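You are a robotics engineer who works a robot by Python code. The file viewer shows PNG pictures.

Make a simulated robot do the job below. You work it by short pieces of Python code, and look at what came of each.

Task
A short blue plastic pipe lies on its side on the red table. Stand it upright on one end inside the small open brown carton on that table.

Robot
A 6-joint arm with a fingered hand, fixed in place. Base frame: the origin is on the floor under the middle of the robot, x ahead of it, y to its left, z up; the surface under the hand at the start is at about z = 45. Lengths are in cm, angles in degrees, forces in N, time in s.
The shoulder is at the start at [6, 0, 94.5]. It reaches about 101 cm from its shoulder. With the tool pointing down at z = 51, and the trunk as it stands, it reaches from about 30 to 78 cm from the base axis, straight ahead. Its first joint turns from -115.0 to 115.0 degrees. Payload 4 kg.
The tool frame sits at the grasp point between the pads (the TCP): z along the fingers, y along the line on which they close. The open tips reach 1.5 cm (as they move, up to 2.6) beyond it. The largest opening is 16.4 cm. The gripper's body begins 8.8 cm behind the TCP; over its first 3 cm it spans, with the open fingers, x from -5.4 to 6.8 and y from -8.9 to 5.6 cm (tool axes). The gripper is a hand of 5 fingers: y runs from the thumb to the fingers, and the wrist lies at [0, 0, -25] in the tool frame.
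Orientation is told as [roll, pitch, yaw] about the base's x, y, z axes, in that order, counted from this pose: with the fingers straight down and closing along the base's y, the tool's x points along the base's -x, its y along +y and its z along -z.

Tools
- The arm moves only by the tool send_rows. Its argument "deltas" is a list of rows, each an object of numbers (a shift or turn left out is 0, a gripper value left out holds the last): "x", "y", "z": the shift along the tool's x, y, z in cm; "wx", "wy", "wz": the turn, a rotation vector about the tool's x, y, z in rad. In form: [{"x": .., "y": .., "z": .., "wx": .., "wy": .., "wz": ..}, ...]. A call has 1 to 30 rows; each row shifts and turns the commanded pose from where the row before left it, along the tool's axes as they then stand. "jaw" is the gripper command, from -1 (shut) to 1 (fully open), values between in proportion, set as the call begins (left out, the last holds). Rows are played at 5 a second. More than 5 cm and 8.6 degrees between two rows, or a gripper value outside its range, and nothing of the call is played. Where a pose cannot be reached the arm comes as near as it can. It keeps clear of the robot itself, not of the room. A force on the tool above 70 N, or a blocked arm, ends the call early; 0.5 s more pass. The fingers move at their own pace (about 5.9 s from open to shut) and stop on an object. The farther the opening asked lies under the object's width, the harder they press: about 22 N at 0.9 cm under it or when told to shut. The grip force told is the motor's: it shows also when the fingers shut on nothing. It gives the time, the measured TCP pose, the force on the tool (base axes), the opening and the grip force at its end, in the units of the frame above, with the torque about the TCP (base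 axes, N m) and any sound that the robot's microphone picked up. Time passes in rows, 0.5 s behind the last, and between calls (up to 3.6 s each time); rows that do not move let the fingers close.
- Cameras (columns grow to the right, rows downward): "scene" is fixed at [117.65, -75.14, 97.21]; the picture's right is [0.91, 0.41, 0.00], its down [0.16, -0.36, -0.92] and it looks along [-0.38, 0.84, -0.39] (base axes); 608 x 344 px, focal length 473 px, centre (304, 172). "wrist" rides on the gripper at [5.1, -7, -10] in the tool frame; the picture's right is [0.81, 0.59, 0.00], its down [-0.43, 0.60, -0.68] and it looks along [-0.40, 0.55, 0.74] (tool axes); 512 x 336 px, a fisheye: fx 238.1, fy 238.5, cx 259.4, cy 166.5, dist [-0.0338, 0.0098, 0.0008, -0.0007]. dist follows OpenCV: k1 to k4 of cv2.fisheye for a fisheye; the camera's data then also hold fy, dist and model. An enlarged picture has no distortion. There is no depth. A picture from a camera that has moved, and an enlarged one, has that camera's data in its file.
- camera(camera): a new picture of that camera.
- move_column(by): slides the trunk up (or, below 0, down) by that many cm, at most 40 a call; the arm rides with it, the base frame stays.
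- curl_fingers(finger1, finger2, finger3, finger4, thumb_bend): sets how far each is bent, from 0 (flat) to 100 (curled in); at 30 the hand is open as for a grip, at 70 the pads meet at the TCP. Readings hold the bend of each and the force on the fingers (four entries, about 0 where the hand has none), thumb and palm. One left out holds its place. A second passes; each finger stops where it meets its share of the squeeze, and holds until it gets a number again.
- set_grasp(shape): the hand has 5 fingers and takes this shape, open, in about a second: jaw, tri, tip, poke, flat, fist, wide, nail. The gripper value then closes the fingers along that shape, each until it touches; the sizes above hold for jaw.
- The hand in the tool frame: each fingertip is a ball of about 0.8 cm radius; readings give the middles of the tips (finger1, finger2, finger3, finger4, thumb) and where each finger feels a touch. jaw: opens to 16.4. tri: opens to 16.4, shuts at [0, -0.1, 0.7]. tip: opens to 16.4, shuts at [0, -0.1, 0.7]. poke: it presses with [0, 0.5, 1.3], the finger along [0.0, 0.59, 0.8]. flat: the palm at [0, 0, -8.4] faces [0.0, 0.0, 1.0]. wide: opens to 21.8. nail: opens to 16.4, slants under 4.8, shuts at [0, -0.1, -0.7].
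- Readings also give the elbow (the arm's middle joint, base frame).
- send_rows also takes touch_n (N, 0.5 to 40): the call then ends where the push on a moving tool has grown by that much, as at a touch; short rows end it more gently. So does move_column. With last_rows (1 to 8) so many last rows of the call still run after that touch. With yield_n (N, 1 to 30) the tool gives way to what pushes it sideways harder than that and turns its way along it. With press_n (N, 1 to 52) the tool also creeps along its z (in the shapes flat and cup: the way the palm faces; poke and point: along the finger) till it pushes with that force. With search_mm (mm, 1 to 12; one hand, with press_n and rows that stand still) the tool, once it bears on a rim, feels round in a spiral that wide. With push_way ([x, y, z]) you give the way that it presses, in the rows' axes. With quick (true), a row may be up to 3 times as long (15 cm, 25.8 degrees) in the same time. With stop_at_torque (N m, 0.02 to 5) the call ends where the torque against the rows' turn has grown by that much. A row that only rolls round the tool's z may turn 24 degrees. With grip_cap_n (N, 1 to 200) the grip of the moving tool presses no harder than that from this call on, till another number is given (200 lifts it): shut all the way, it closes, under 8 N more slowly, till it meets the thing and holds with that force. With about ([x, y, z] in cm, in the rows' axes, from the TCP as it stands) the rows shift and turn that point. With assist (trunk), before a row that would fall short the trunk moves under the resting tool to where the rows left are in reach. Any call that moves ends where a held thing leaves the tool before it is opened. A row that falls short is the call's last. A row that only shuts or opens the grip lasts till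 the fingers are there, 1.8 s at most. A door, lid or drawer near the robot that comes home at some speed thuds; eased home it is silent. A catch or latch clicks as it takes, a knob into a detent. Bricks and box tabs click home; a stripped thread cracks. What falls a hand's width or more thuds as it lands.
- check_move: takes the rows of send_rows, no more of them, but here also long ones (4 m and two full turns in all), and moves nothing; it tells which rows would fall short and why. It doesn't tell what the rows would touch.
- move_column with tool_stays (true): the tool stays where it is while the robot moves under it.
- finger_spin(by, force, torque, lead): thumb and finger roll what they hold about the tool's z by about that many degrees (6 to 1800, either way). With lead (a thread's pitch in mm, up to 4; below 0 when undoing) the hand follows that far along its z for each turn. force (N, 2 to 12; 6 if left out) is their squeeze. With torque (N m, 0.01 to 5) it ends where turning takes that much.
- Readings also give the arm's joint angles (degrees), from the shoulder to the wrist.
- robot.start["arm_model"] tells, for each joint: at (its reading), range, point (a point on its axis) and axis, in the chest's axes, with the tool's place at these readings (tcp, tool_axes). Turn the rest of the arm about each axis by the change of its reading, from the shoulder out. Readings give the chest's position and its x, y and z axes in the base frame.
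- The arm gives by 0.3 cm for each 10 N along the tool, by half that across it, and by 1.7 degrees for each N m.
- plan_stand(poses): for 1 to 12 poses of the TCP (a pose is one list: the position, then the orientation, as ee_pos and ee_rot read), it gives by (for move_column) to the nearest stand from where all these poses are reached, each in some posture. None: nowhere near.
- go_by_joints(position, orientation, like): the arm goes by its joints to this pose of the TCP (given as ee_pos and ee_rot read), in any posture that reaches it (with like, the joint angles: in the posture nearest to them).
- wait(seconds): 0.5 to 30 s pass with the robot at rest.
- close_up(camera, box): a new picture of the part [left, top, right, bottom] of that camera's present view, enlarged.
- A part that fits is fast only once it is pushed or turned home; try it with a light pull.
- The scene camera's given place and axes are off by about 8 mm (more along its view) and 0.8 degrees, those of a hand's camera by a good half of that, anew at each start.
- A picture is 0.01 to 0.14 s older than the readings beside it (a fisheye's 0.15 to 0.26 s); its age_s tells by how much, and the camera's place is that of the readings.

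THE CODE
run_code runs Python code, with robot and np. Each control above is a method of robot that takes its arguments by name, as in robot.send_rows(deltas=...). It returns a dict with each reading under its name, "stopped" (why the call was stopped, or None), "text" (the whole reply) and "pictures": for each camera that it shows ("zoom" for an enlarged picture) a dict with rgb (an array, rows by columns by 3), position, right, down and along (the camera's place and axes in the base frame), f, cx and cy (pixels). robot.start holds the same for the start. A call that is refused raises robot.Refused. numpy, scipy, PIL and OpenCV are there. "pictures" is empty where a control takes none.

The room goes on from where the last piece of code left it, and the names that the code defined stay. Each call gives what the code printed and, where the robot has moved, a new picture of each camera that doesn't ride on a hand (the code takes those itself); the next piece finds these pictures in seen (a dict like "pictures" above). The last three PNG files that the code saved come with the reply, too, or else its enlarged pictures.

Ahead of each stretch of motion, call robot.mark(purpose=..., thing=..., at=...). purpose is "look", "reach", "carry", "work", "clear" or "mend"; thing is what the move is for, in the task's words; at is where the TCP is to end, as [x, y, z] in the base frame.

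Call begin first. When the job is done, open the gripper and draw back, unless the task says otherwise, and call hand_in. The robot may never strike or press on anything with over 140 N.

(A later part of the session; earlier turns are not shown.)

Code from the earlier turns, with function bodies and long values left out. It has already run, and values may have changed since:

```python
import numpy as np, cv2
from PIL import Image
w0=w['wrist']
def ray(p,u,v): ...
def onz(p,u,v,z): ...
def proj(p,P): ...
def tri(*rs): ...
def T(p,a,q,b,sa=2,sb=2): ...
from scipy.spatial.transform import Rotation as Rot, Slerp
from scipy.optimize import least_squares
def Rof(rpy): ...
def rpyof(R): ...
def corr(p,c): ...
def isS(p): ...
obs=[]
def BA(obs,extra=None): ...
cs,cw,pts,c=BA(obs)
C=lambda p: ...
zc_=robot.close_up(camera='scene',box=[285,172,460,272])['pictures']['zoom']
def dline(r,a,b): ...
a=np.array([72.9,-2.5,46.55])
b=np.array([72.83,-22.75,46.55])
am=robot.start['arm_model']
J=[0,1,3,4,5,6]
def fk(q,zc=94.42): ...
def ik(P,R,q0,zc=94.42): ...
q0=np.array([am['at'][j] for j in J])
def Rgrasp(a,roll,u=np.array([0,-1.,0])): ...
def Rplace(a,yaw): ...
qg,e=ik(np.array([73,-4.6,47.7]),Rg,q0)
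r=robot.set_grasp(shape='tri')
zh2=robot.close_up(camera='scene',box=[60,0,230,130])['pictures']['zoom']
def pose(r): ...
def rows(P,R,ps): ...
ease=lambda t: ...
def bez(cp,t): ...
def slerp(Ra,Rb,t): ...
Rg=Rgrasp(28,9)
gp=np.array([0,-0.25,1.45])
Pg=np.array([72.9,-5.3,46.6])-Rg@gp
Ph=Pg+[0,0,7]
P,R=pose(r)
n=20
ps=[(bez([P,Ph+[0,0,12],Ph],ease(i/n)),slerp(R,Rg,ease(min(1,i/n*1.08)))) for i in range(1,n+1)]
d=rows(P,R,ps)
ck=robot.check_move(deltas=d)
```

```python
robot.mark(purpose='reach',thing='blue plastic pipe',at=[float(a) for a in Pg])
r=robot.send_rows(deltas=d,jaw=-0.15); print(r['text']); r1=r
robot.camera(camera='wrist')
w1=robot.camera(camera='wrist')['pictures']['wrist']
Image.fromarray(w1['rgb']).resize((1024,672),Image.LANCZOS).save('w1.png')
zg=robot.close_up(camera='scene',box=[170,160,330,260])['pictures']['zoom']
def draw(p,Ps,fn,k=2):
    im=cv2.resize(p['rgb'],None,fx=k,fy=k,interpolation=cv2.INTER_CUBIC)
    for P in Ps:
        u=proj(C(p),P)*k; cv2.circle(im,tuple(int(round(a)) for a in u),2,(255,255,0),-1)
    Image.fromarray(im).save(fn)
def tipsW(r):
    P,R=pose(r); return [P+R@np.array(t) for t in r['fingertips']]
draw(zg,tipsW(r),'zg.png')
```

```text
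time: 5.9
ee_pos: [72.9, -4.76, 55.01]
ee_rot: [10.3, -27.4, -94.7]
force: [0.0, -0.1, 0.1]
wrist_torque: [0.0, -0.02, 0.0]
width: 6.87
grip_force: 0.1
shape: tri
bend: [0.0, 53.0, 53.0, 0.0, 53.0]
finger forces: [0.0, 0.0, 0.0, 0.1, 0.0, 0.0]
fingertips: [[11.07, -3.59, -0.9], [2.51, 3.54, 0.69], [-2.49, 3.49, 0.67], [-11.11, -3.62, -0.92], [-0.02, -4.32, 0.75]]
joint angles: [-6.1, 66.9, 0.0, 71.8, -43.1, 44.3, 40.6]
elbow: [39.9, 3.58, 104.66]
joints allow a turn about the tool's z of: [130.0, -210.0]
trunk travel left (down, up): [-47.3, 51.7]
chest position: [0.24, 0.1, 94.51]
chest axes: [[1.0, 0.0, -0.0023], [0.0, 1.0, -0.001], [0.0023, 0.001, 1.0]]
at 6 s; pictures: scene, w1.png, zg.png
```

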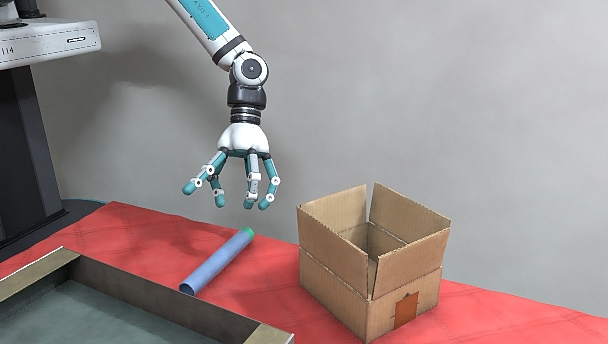

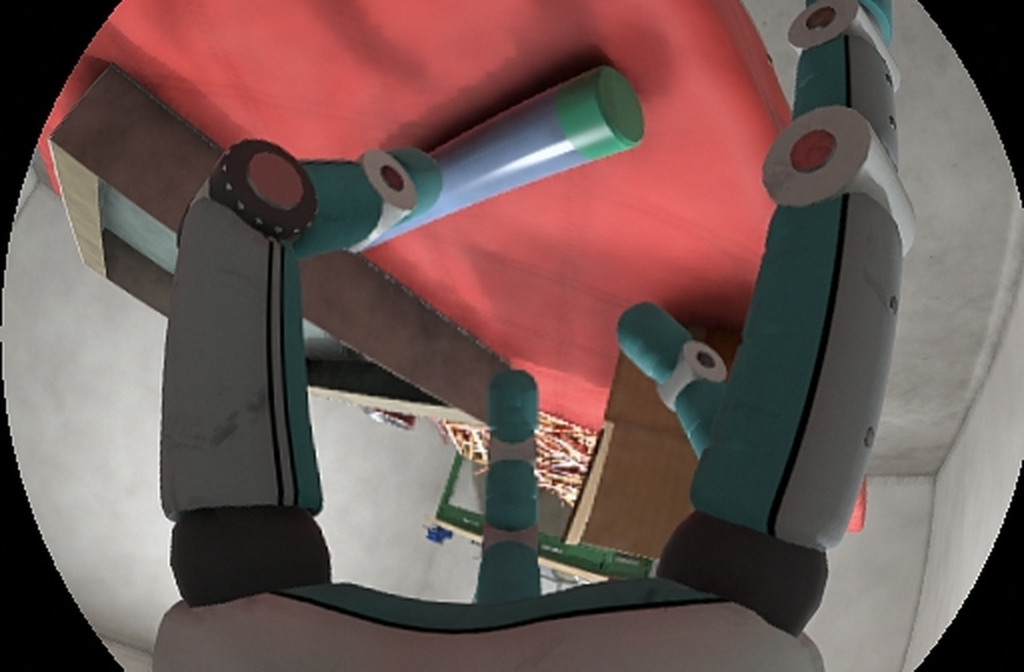

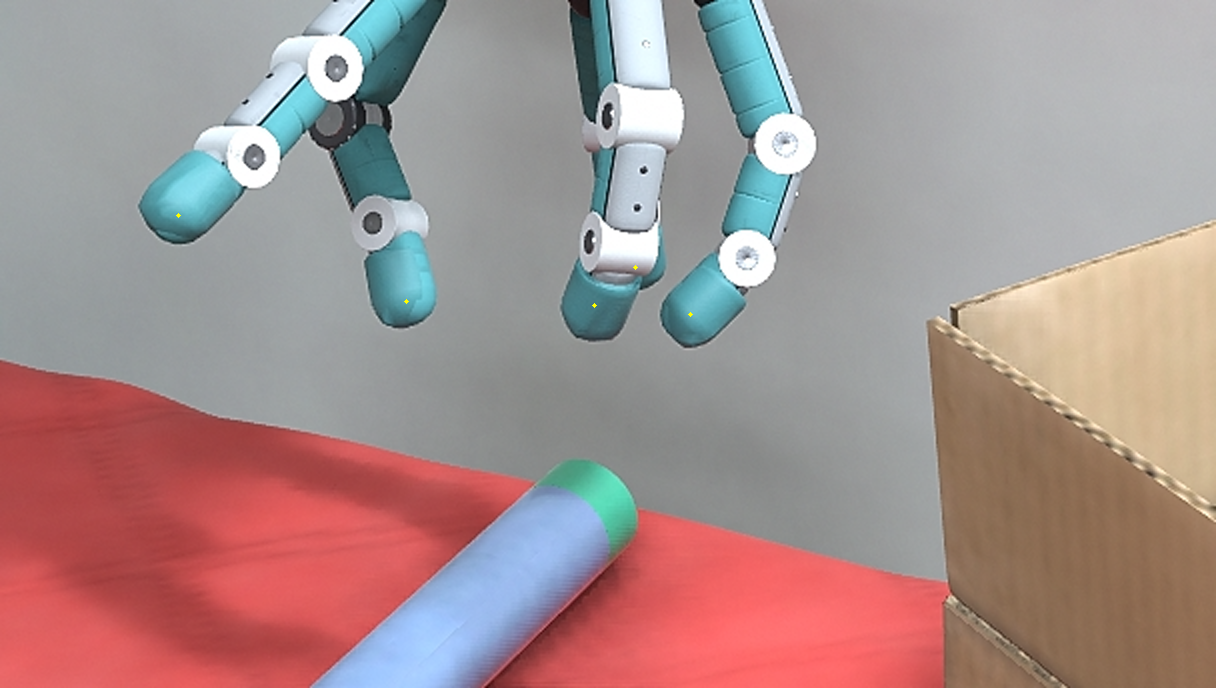

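```python
for i,b in enumerate([[230,5,340,115],[310,0,440,110],[270,150,390,290]]):
    z=robot.close_up(camera='wrist',box=b)['pictures']['zoom']; globals()['wy%d'%i]=z
    Image.fromarray(z['rgb']).resize((z['rgb'].shape[1]*2,z['rgb'].shape[0]*2),Image.LANCZOS).save(f'wy{i}.png')
print(tri(ray(C(w1),619/2,104/2),ray(C(zz1),315,150),ray(C(wz0),406,436)))
print([onz(C(w1),u/2,v/2,45) for u,v in [(722,0),(742,0),(760,90),(790,110)]])
print(proj(C(w1),pts['A'])*2,proj(C(w1),pts['t2'])*2)
```

```text
(array([72.91, -2.77, 46.73]), [np.float64(0.1639376861735719), np.float64(0.16238004761471542), np.float64(0.04725023101332831)])
[array([71.19,  2.02, 45.  ]), array([71.42,  2.65, 45.  ]), array([75.08,  1.72, 45.  ]), array([76.3 ,  2.54, 45.  ])]
[632.2  308.75] [ 48.41 134.38]
at 6 s; pictures: wy0.png, wy1.png, wy2.png
```

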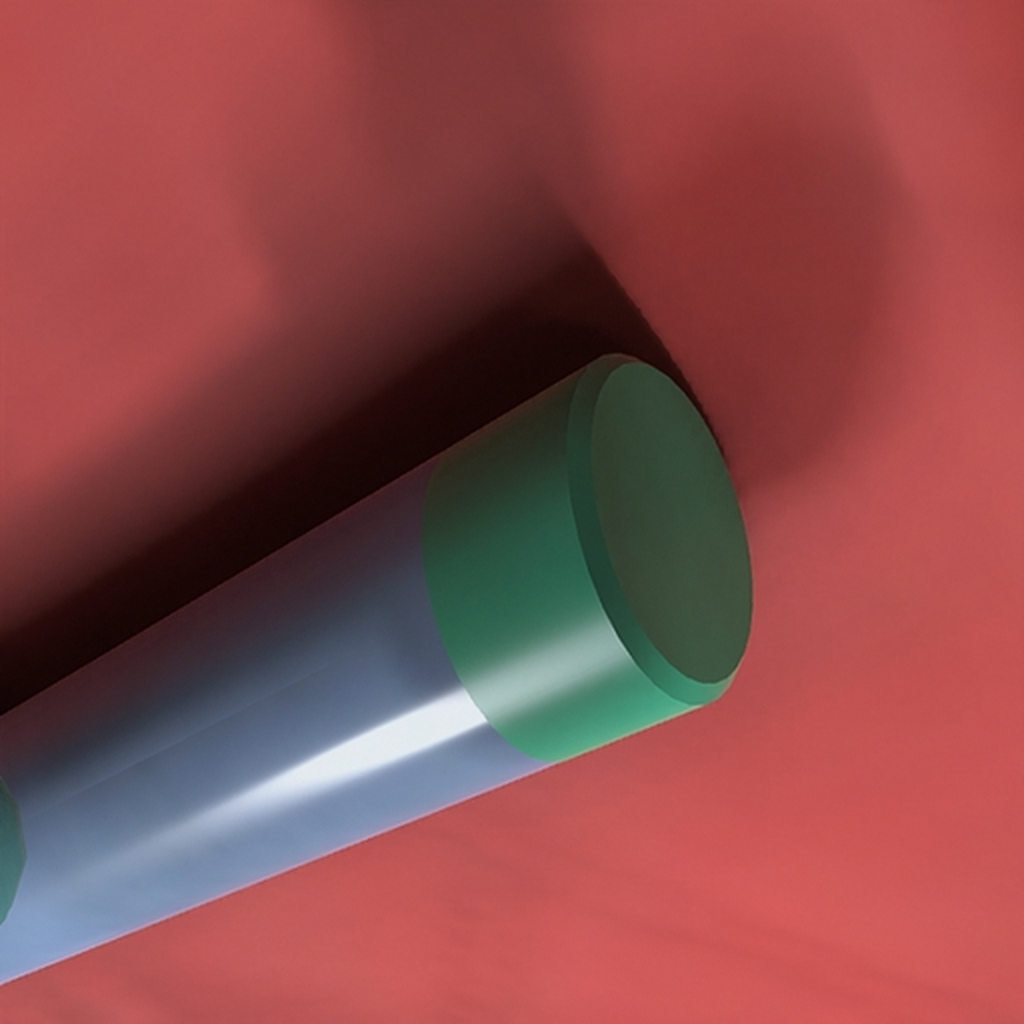

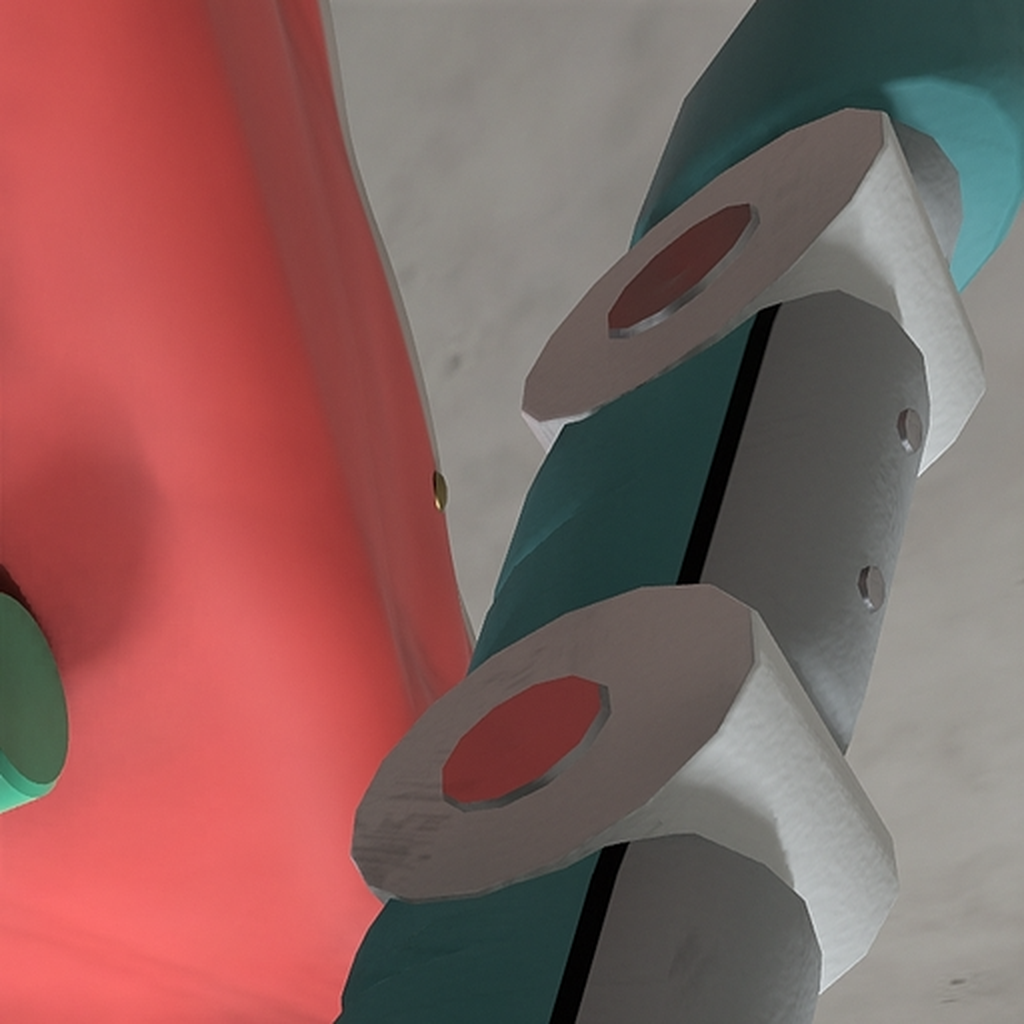

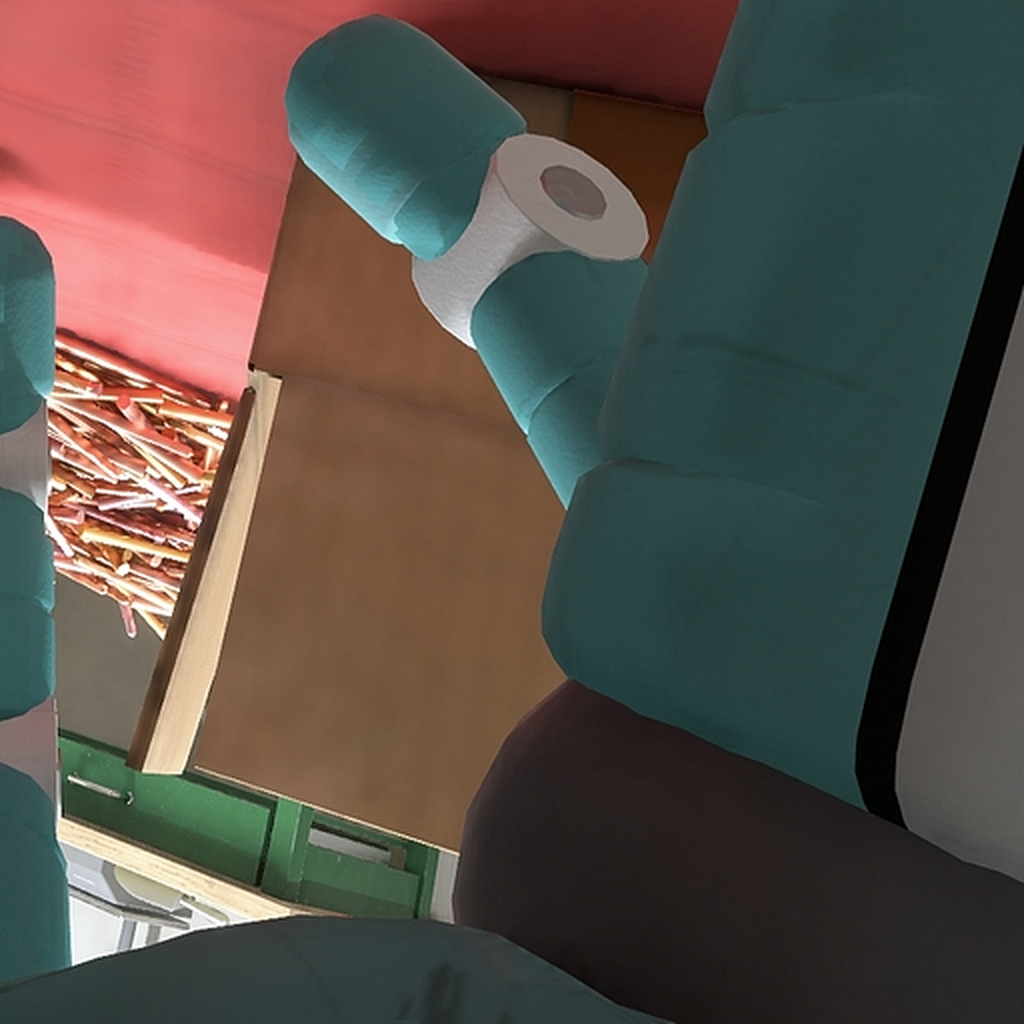

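```python
for P,u in zip(tipsW(r1)[1:],[(689,318),(592,311),(174,212),(402,299)]): obs.append((zg,u[0]/2,u[1]/2,P,0.1))
obs.append((w1,513/2,391/2,tipsW(r1)[2],0.5)); obs.append((wy2,362/2,92/2,tipsW(r1)[1],0.5))
for n,l in dict(pf=[(wy0,660,530)],ABA=[(wy2,183,774),(zc_,95,236)],ADA=[(wy2,195,767),(zc_,110,224)],WA=[(wy2,250,368),(zc_,101,517)],t2=[(w1,50,137)]).items():
    for p,u,v in l: obs.append((p,u/2,v/2,n,0.1 if isS(p) else 0.25))
cs,cw,pts,c=BA(obs); print(cs,cw,c); print(pts)
sil=[(zz0,565,0),(zz0,290,252),(zz0,1172,0),(zz0,592,566),(zz1,0,628),(zz1,438,233),(zz1,497,687),(zz1,700,486),(wz0,200,329),(wz0,738,877),(wz0,286,215),(wz0,817,803),(wy0,0,714),(wy0,585,366),(wy0,0,984),(wy0,700,706)]
def f(x):
    a=np.array([x[0],-2.7,x[1]]);b=np.array([x[2],-22.9,x[1]])
    return [abs(dline(ray(C(p),u/2,v/2),a,b))-x[3] for p,u,v in sil]
so=least_squares(f,[72.9,46.6,72.9,1.6]);print(so.x,so.fun)
zax=so.x[1]; E1=onz(C(zz1),315,150,zax);E2=onz(C(zz0),207,214,zax);print(E1,E2,np.linalg.norm(E1-E2))
def tipsT(rr): return np.array([[11.1,-3.6,-.9],[.588*rr,.809*rr,.7],[-.588*rr,.809*rr,.7],[-11.1,-3.6,-.9],[0,-rr,.7]])
gp=np.array([0,-0.25,0.55]); Pg=np.array([so.x[0],-5.5,46.6])-Rg@gp; print(Pg)
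for rr in(4.3,3.6,2.65): print(rr,Pg+tipsT(rr)@Rg.T)
```

```text
[ 0.02  0.3   1.82 -0.49  0.37  0.32] [ 0.19  0.24  0.07  0.12 -0.38 -0.53] 13.670535927545018
{'A': array([ 88.65, -11.9 ,  45.23]), 'ABA': array([ 88.55, -11.59,  60.64]), 'ADA': array([ 88.63, -11.26,  60.6 ]), 'WA': array([ 88.71, -12.11,  52.97]), 'f1': array([102.98, -21.47,  60.82]), 'f2': array([104.51, -20.88,  60.5 ]), 'pf': array([72.92, -2.87, 46.83]), 't1': array([ 96.13, -30.25,  52.16]), 't2': array([ 50.59, -26.94,  52.03])}
[73.03 46.68 72.97  1.59] [ 0.01 -0.02  0.01  0.02  0.01  0.02  0.01 -0.01 -0.03  0.01 -0.01 -0.1
  0.05  0.04  0.   -0.01]
[72.98 -2.49 46.68] [ 72.95 -22.77  46.68] 20.282253953163103
[73.2  -5.24 47.12]
4.3 [[ 70.33   4.98  42.19]
 [ 76.92  -3.34  45.88]
 [ 76.54  -7.8   48.22]
 [ 68.7  -14.62  52.49]
 [ 69.05  -5.57  45.84]]
3.6 [[ 70.33   4.98  42.19]
 [ 76.33  -3.7   45.98]
 [ 76.02  -7.44  47.95]
 [ 68.7  -14.62  52.49]
 [ 69.74  -5.57  45.95]]
2.65 [[ 70.33   4.98  42.19]
 [ 75.53  -4.19  46.12]
 [ 75.3   -6.95  47.57]
 [ 68.7  -14.62  52.49]
 [ 70.68  -5.57  46.09]]
at 6 s; pictures: none, as the robot has not moved
```

```python
Pg=np.array([73.17,-5.2,47.12])
P,R=Ph,Rg; n=12
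ps=[(P+(Pg-P)*ease(i/n),Rg) for i in range(1,n+1)]
robot.mark(purpose='reach',thing='blue plastic pipe',at=[float(a) for a in Pg])
r=robot.send_rows(deltas=rows(P,R,ps),jaw=-0.32,touch_n=3); print(r['text']); r2=r; print(np.array(tipsW(r)))
w2=robot.camera(camera='wrist')['pictures']['wrist']
Image.fromarray(w2['rgb']).resize((1024,672),Image.LANCZOS).save('w1.png')
zg2=robot.close_up(camera='scene',box=[180,195,300,265])['pictures']['zoom'];draw(zg2,tipsW(r),'zg.png')
```

```text
time: 9.8
ee_pos: [73.16, -5.31, 47.16]
ee_rot: [10.2, -27.4, -94.7]
force: [0.3, -0.7, 0.7]
wrist_torque: [-0.03, 0.04, -0.01]
width: 5.48
grip_force: 0.0
shape: tri
bend: [0.0, 57.0, 57.0, 0.0, 56.0]
finger forces: [0.1, 0.0, 0.1, 0.0, 1.1, 0.1]
fingertips: [[11.31, -3.66, -1.09], [2.1, 2.89, 0.67], [-2.06, 2.83, 0.69], [-11.35, -3.74, -1.09], [0.04, -3.52, 0.72]]
touch: [-, -, -, -, [0.49, -3.81, 1.63]]
joint angles: [-5.7, 77.8, 0.0, 63.2, -44.9, 42.4, 42.7]
elbow: [41.24, 3.42, 98.32]
joints allow a turn about the tool's z of: [130.0, -210.0]
trunk travel left (down, up): [-47.3, 51.7]
chest position: [0.23, 0.1, 94.51]
chest axes: [[1.0, 0.0, -0.0022], [0.0, 1.0, -0.001], [0.0022, 0.001, 1.0]]
[[ 70.22   5.2   42.33]
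 [ 76.26  -3.76  46.06]
 [ 75.9   -7.45  47.95]
 [ 68.49 -14.85  52.75]
 [ 69.79  -5.61  45.96]]
at 10 s; pictures: scene, w1.png, zg.png
```

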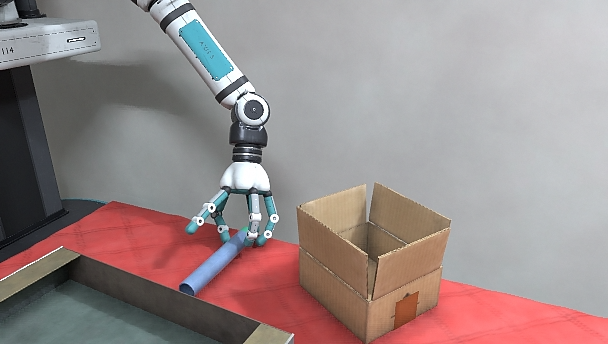

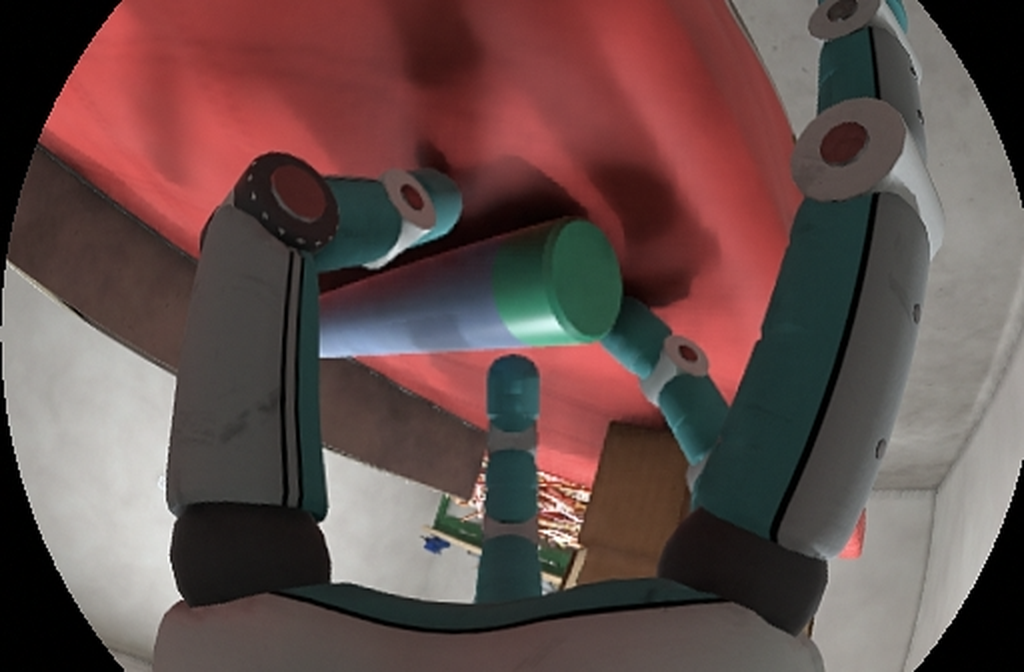

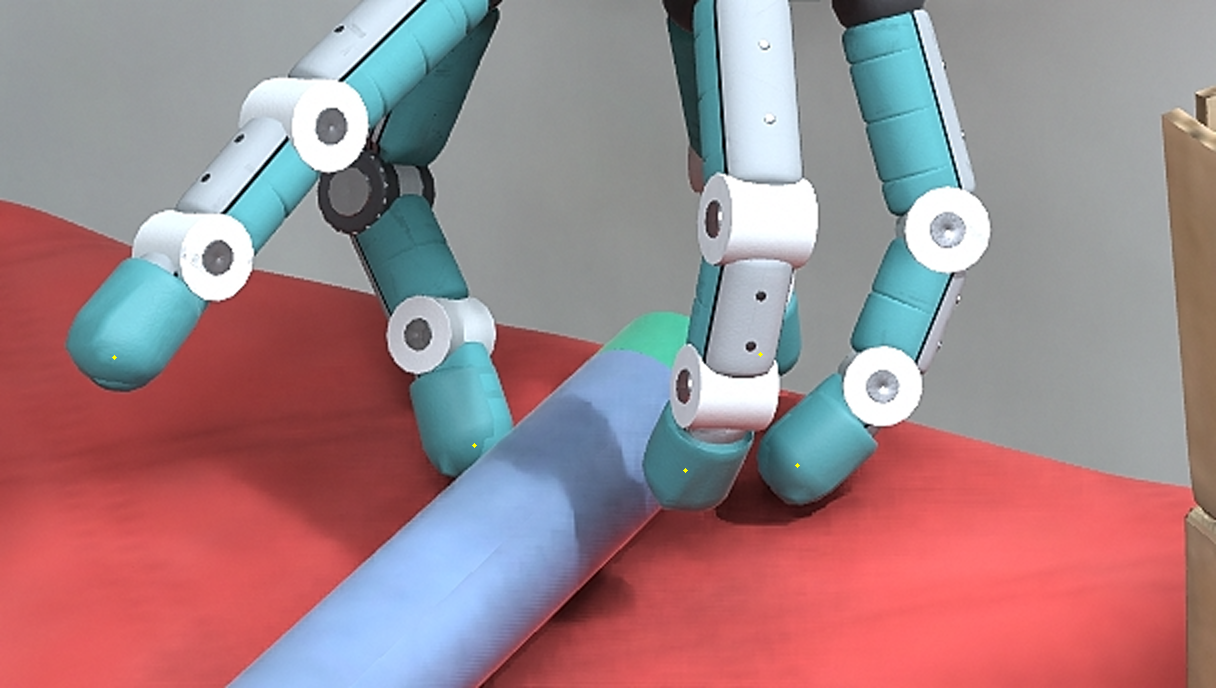

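```python
r=robot.send_rows(deltas=[{}]*6,jaw=-1); print(r['text']); r3=r; print(np.array(tipsW(r)))
w3=robot.camera(camera='wrist')['pictures']['wrist']
Image.fromarray(w3['rgb']).resize((1024,672),Image.LANCZOS).save('w1.png')
zg3=robot.close_up(camera='scene',box=[150,195,330,300])['pictures']['zoom'];draw(zg3,tipsW(r)+[E1,E2],'zg.png')
```

```text
time: 12.4
ee_pos: [73.17, -5.27, 47.11]
ee_rot: [10.0, -27.6, -94.7]
force: [0.6, -0.7, -0.9]
mean force: [0.0, -0.11, 0.08]
wrist_torque: [-0.07, 0.04, 0.02]
width: 3.12
grip_force: 22.1
shape: tri
bend: [27.0, 64.0, 63.0, 27.0, 62.0]
finger forces: [0.0, 11.2, 12.8, 0.0, 22.9, 0.0]
fingertips: [[9.0, -2.83, 0.38], [1.21, 1.79, 0.62], [-1.17, 1.8, 0.58], [-9.01, -2.85, 0.45], [-0.01, -2.32, 0.55]]
touch: [-, [1.1, 1.29, 0.37], [-1.05, 1.23, 0.65], -, [-0.03, -1.81, 0.58]]
joint angles: [-5.8, 78.0, 0.0, 63.0, -45.1, 42.6, 42.9]
elbow: [41.01, 3.48, 97.91]
joints allow a turn about the tool's z of: [130.0, -210.0]
trunk travel left (down, up): [-47.3, 51.7]
chest position: [0.24, 0.1, 94.51]
chest axes: [[1.0, 0.0, -0.0024], [0.0, 1.0, -0.0011], [0.0024, 0.0011, 1.0]]
[[ 71.08   2.5   42.17]
 [ 75.11  -4.49  46.28]
 [ 74.94  -6.58  47.42]
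 [ 69.76 -13.44  50.45]
 [ 70.95  -5.54  46.28]]
at 12 s; pictures: scene, w1.png, zg.png
```

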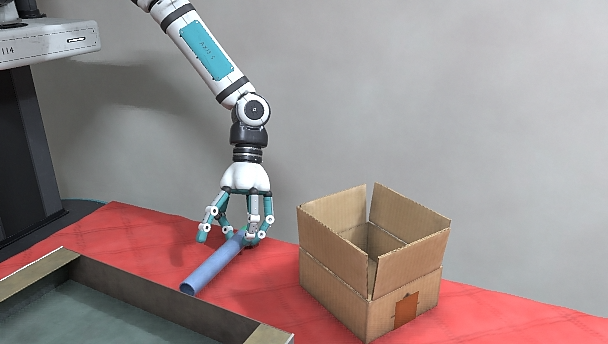

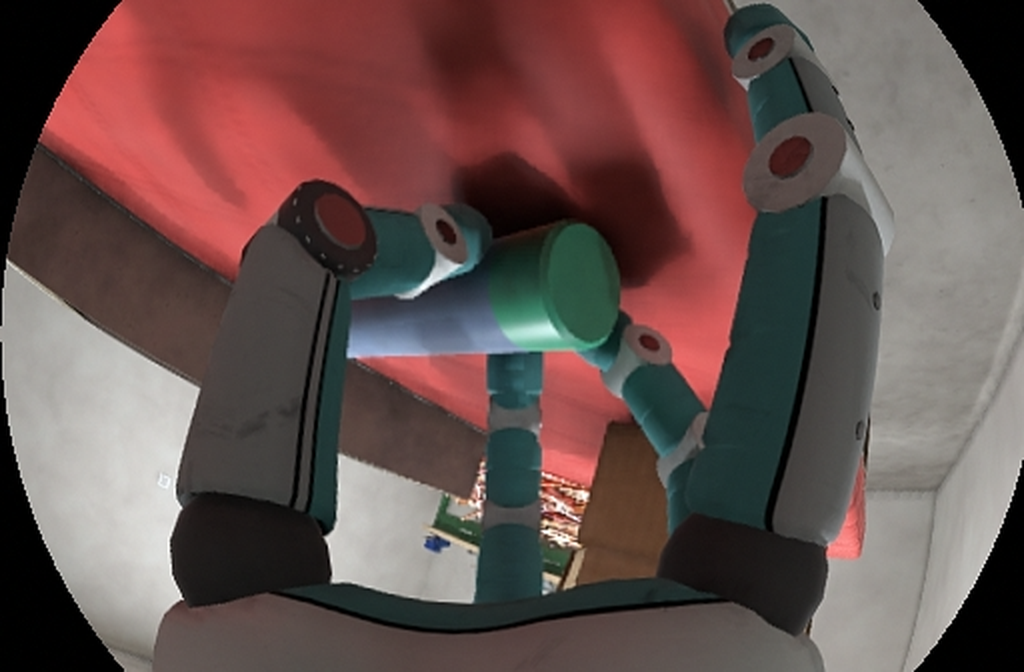

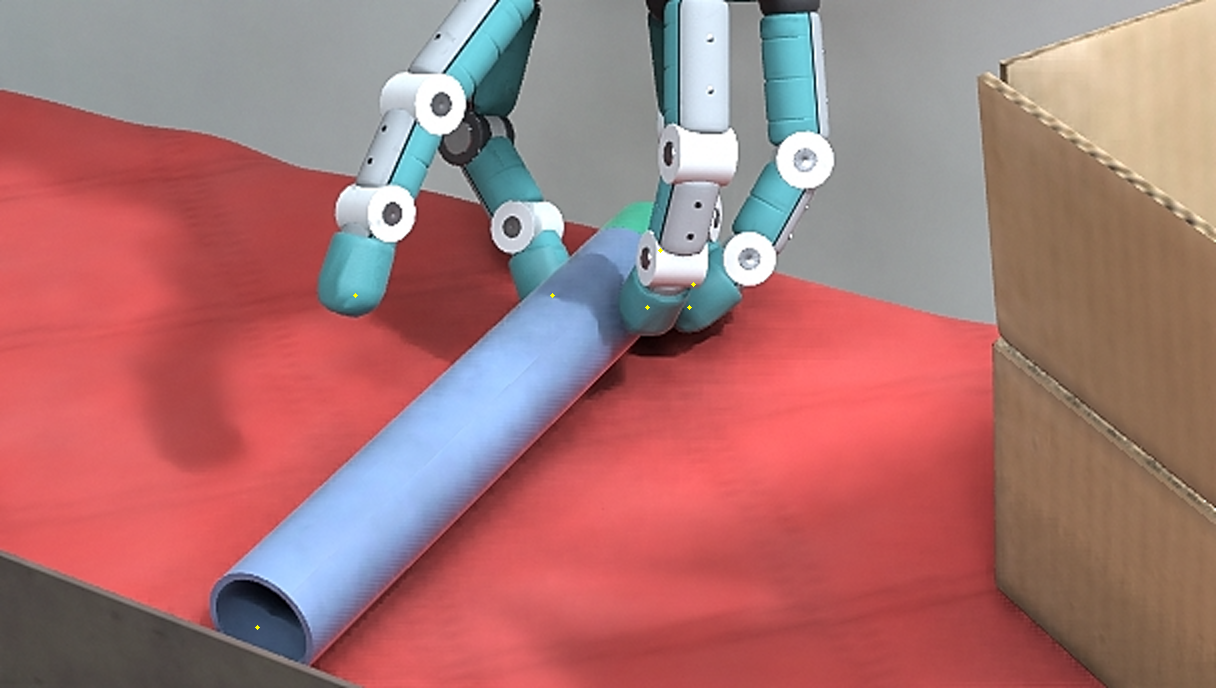

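```python
Pl=Pg+[0,1.2,11]; n=9
ps=[(bez([Pg,Pg+[0,1.2,3],Pl],ease(i/n)),Rg) for i in range(1,n+1)]
robot.mark(purpose='carry',thing='blue plastic pipe',at=[float(a) for a in Pl])
r=robot.send_rows(deltas=rows(Pg,Rg,ps)); print(r['text']); r4=r
w4=robot.camera(camera='wrist')['pictures']['wrist']
Image.fromarray(w4['rgb']).resize((1024,672),Image.LANCZOS).save('w1.png')
dP=pose(r4)[0]-pose(r3)[0]
zg4=robot.close_up(camera='scene',box=[140,145,320,260])['pictures']['zoom'];draw(zg4,tipsW(r)+[E1+dP,E2+dP],'zg.png')
```

```text
time: 14.4
ee_pos: [73.17, -4.07, 57.65]
ee_rot: [10.0, -27.5, -94.6]
force: [0.1, 0.6, -0.2]
wrist_torque: [-0.03, -0.03, -0.01]
width: 1.16
grip_force: 0.1
shape: tri
bend: [2.0, 67.0, 66.0, 2.0, 69.0]
finger forces: [0.1, 0.0, 0.0, 0.1, 0.0, 0.0]
fingertips: [[11.01, -3.59, -0.9], [0.88, 1.15, 0.59], [-0.91, 1.33, 0.61], [-11.02, -3.54, -0.98], [-0.01, -1.77, 0.75]]
joint angles: [-6.7, 64.1, 0.0, 72.8, -41.8, 45.9, 39.4]
elbow: [39.23, 4.19, 106.7]
joints allow a turn about the tool's z of: [130.0, -210.0]
trunk travel left (down, up): [-47.3, 51.7]
chest position: [0.22, 0.1, 94.51]
chest axes: [[1.0, 0.0, -0.0022], [0.0, 1.0, -0.0011], [0.0022, 0.0011, 1.0]]
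stopped in row 9: the held thing left the tool; the commanded pose is now the measured one
at 15 s; pictures: scene, w1.png, zg.png
```

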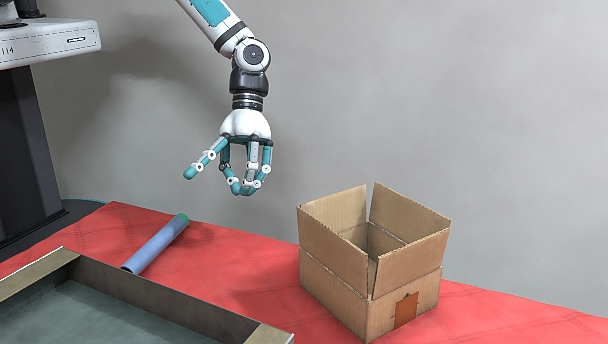

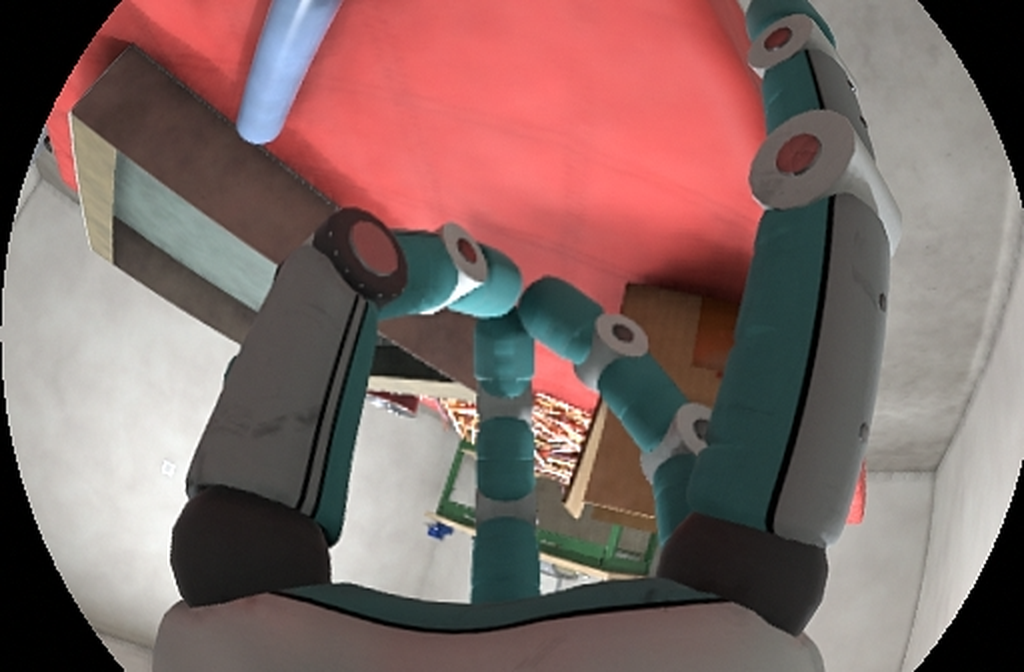

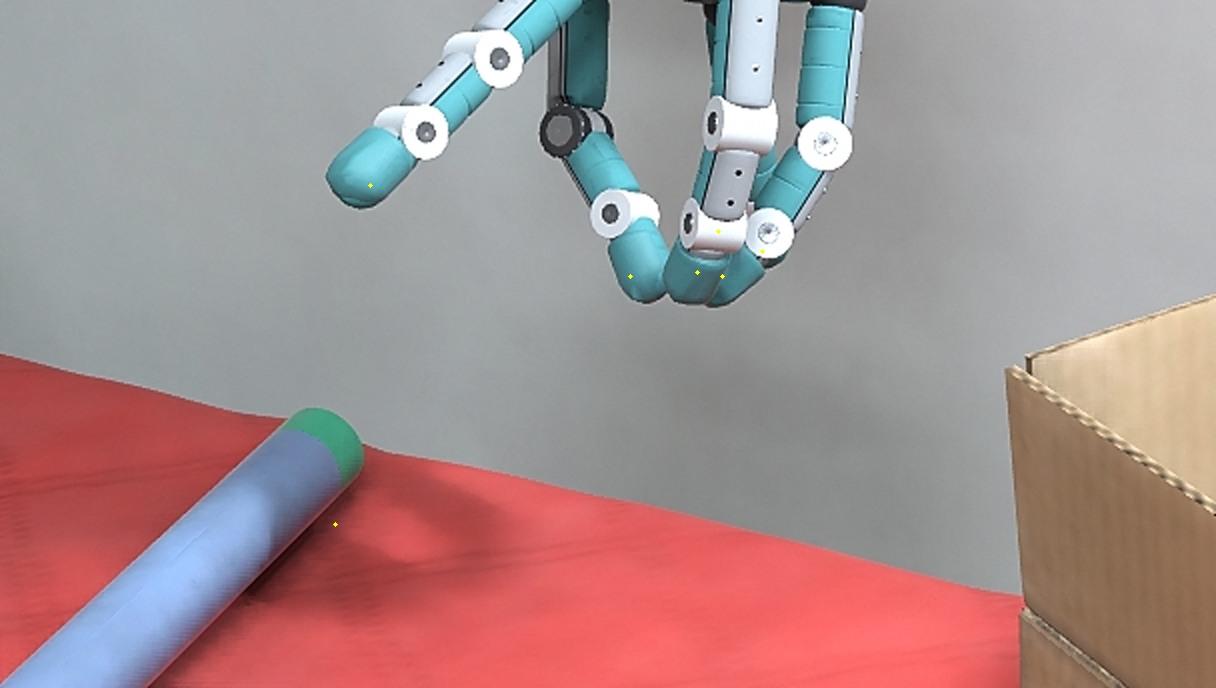

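```python
c1=robot.camera(camera='scene'); print(c1['text'])
s5=c1['pictures']['scene']
Image.fromarray(s5['rgb']).resize((1216,688),Image.LANCZOS).save('s.png')
z5=robot.close_up(camera='scene',box=[40,185,230,295])['pictures']['zoom']
Image.fromarray(z5['rgb']).resize((1216,688),Image.LANCZOS).save('z5.png')
```

```text
taken
at 15 s; pictures: s.png, z5.png
```

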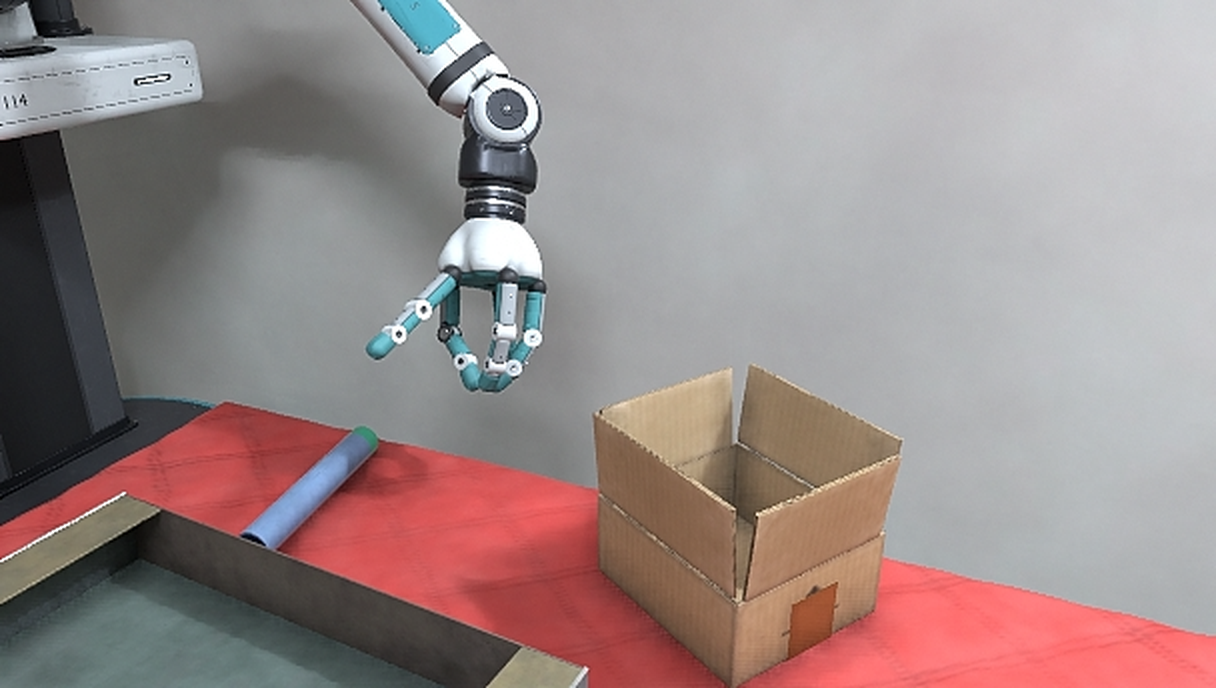

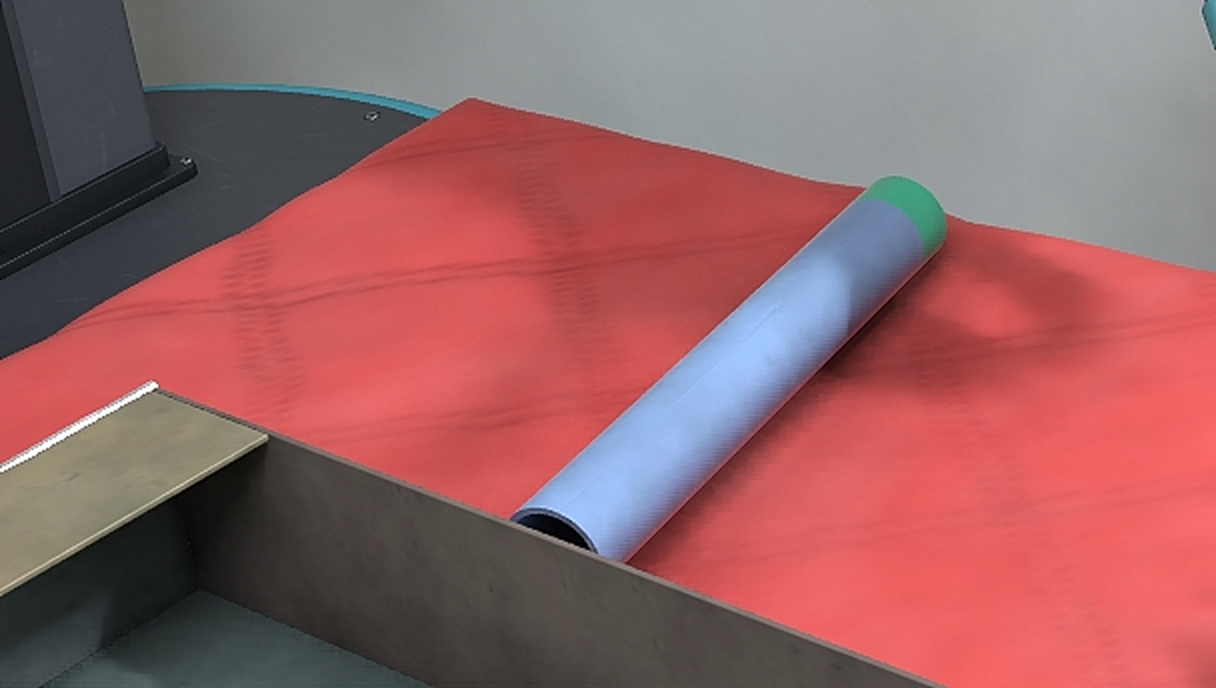

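```python
for i,b in enumerate([[105,248,165,282],[152,206,212,240]]):
    z=robot.close_up(camera='scene',box=b)['pictures']['zoom']; globals()['zq%d'%i]=z
    Image.fromarray(z['rgb']).resize((1216,688),Image.LANCZOS).save(f'zz{i}.png')
print(onz(C(z5),905/2,218/2,46.68),onz(C(z5),556/2,556/2,46.68))
print('edge',[onz(C(z5),u/2,v/2,45) for u,v in[(470,98),(700,150),(860,186),(1000,225),(1210,270)]])
print('edge w0',[onz(C(w0),u/2,v/2,45) for u,v in[(500,222),(570,172),(640,135),(715,100)]])
for rr in (r2,r3):
    P,R=pose(rr); print([P+R@np.array(t) for t in rr['touch'] if isinstance(t,(list,tuple))])
```

```text
[57.41 -3.33 46.68] [ 60.4  -23.14  46.68]
edge [array([34.32,  0.05, 45.  ]), array([45.27,  0.21, 45.  ]), array([52.44,  0.33, 45.  ]), array([58.76, -0.02, 45.  ]), array([67.19,  0.26, 45.  ])]
edge w0 [array([68.15,  0.8 , 45.  ]), array([59.8 ,  0.24, 45.  ]), array([52.54,  0.56, 45.  ]), array([44.78,  1.05, 45.  ])]
[array([69.66, -5.64, 44.91])]
[array([74.57, -4.47, 46.48]), array([74.4 , -6.5 , 47.22]), array([71.46, -5.57, 46.34])]
at 15 s; pictures: zz0.png, zz1.png
```

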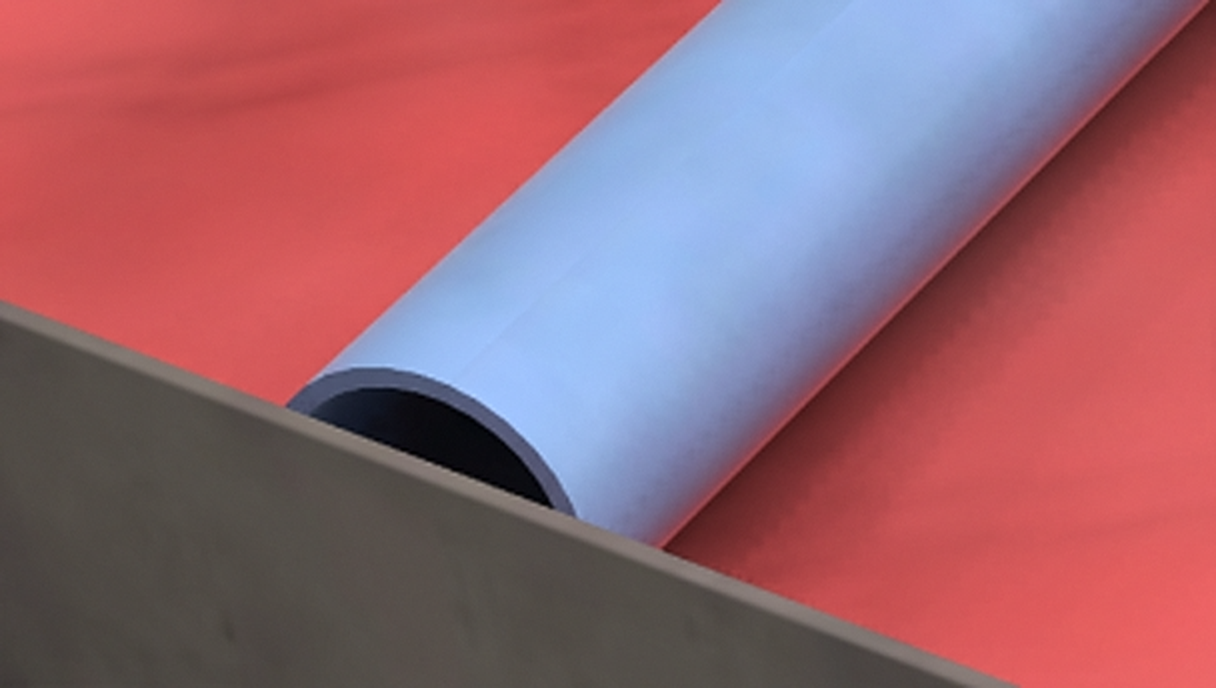

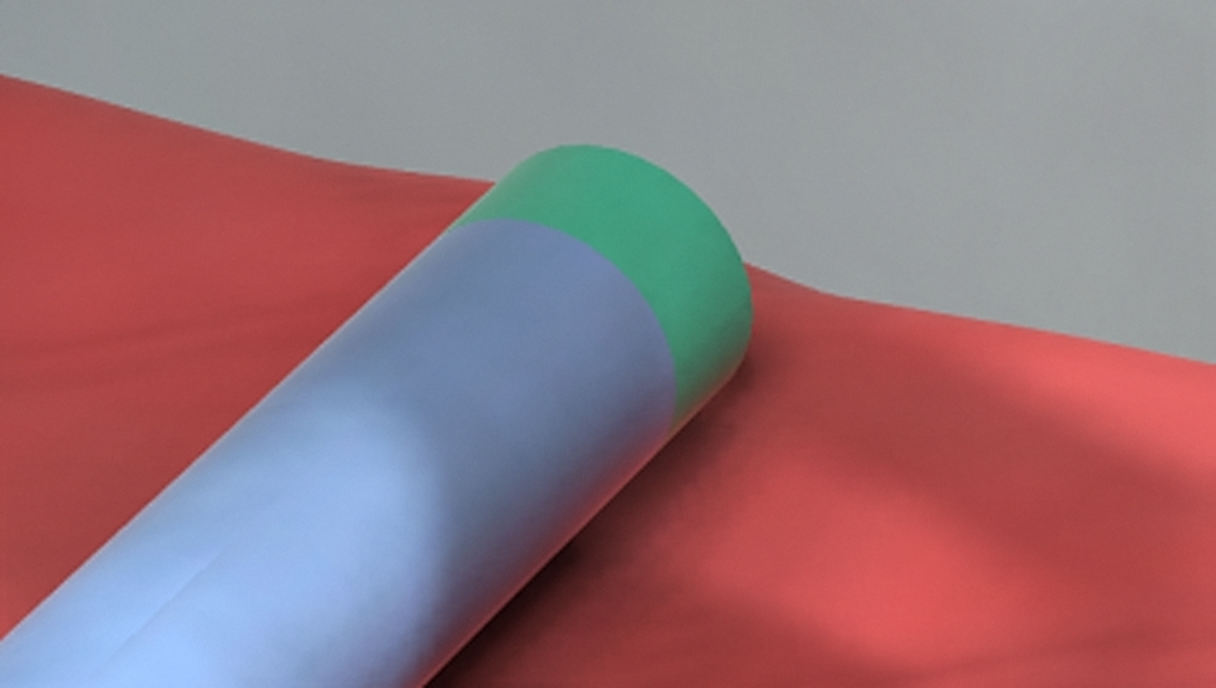

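```python
E1=np.array([57.41,-3.33,46.55]);u=np.array([60.4,-23.14,46.55])-E1;u/=np.linalg.norm(u)
Z18=Rot.from_euler('z',-18,degrees=True).as_matrix()   # pinch frame in the tool frame
TILT=34
Rg2=Rgrasp(TILT,0,u)@Z18.T
pp=(tipsT(2.45)[1]+tipsT(2.45)[4])/2
Pg2=E1+2.4*u-Rg2@pp; print(Pg2,pp)
for rr in(4.3,2.45): print(Pg2+tipsT(rr)@Rg2.T)
P,R=pose(r4); Ph2=Pg2+[0,0,4.5]; n=14
ps=[(bez([P,Ph2+[0,0,5],Ph2],ease(i/n)),slerp(R,Rg2,ease(i/n))) for i in range(1,n+1)]
d=rows(P,R,ps); ck=robot.check_move(deltas=d); print(ck['text'])
if 'every row is in reach' in ck['text']:
    robot.mark(purpose='mend',thing='blue plastic pipe',at=[float(a) for a in Pg2])
    r=robot.send_rows(deltas=d,jaw=-0.25,grip_cap_n=6); print(r['text']); r5=r
    w5=robot.camera(camera='wrist')['pictures']['wrist']
    draw(w5,[E1],'w1.png')
    wx=robot.close_up(camera='wrist',box=[215,20,335,140])['pictures']['zoom'];draw(wx,[E1],'wx.png')
    zg5=robot.close_up(camera='scene',box=[105,175,265,280])['pictures']['zoom'];draw(zg5,tipsW(r),'zg.png')
```

```text
[57.8  -5.94 47.55] [ 0.72 -0.23  0.7 ]
[[ 56.29   4.13  41.77]
 [ 61.74  -4.62  46.23]
 [ 60.79  -8.8   48.92]
 [ 52.12 -14.2   53.58]
 [ 53.65  -5.85  46.23]]
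[[ 56.29   4.13  41.77]
 [ 60.07  -5.36  46.55]
 [ 59.53  -7.73  48.08]
 [ 52.12 -14.2   53.58]
 [ 55.46  -6.05  46.55]]
every row is in reach
fingertips at the last pose, as now bent (base frame): [[56.2, 4.3, 46.2], [58.8, -5.9, 51.1], [58.7, -7.1, 51.9], [51.9, -14.2, 58.1], [56.9, -6.3, 51.2]]
time: 17.8
ee_pos: [57.81, -5.96, 51.91]
ee_rot: [11.7, -32.2, -102.9]
force: [0.1, -0.8, 0.6]
wrist_torque: [-0.01, 0.0, -0.01]
width: 6.12
grip_force: 0.1
shape: tri
bend: [0.0, 55.0, 55.0, 0.0, 55.0]
finger forces: [0.1, 0.0, 0.0, 0.0, 0.0, 0.0]
fingertips: [[11.28, -3.73, -1.12], [2.24, 3.18, 0.58], [-2.31, 3.05, 0.6], [-11.31, -3.73, -1.07], [0.05, -3.87, 0.7]]
joint angles: [-8.9, 59.2, 0.0, 100.1, -62.0, 39.2, 74.0]
elbow: [38.01, 5.16, 109.45]
joints allow a turn about the tool's z of: [90.0, -240.0]
trunk travel left (down, up): [-47.3, 51.7]
chest position: [0.2, 0.11, 94.51]
chest axes: [[1.0, 0.0, -0.002], [0.0, 1.0, -0.0011], [0.002, 0.0011, 1.0]]
at 18 s; pictures: scene, w1.png, wx.png, zg.png
```

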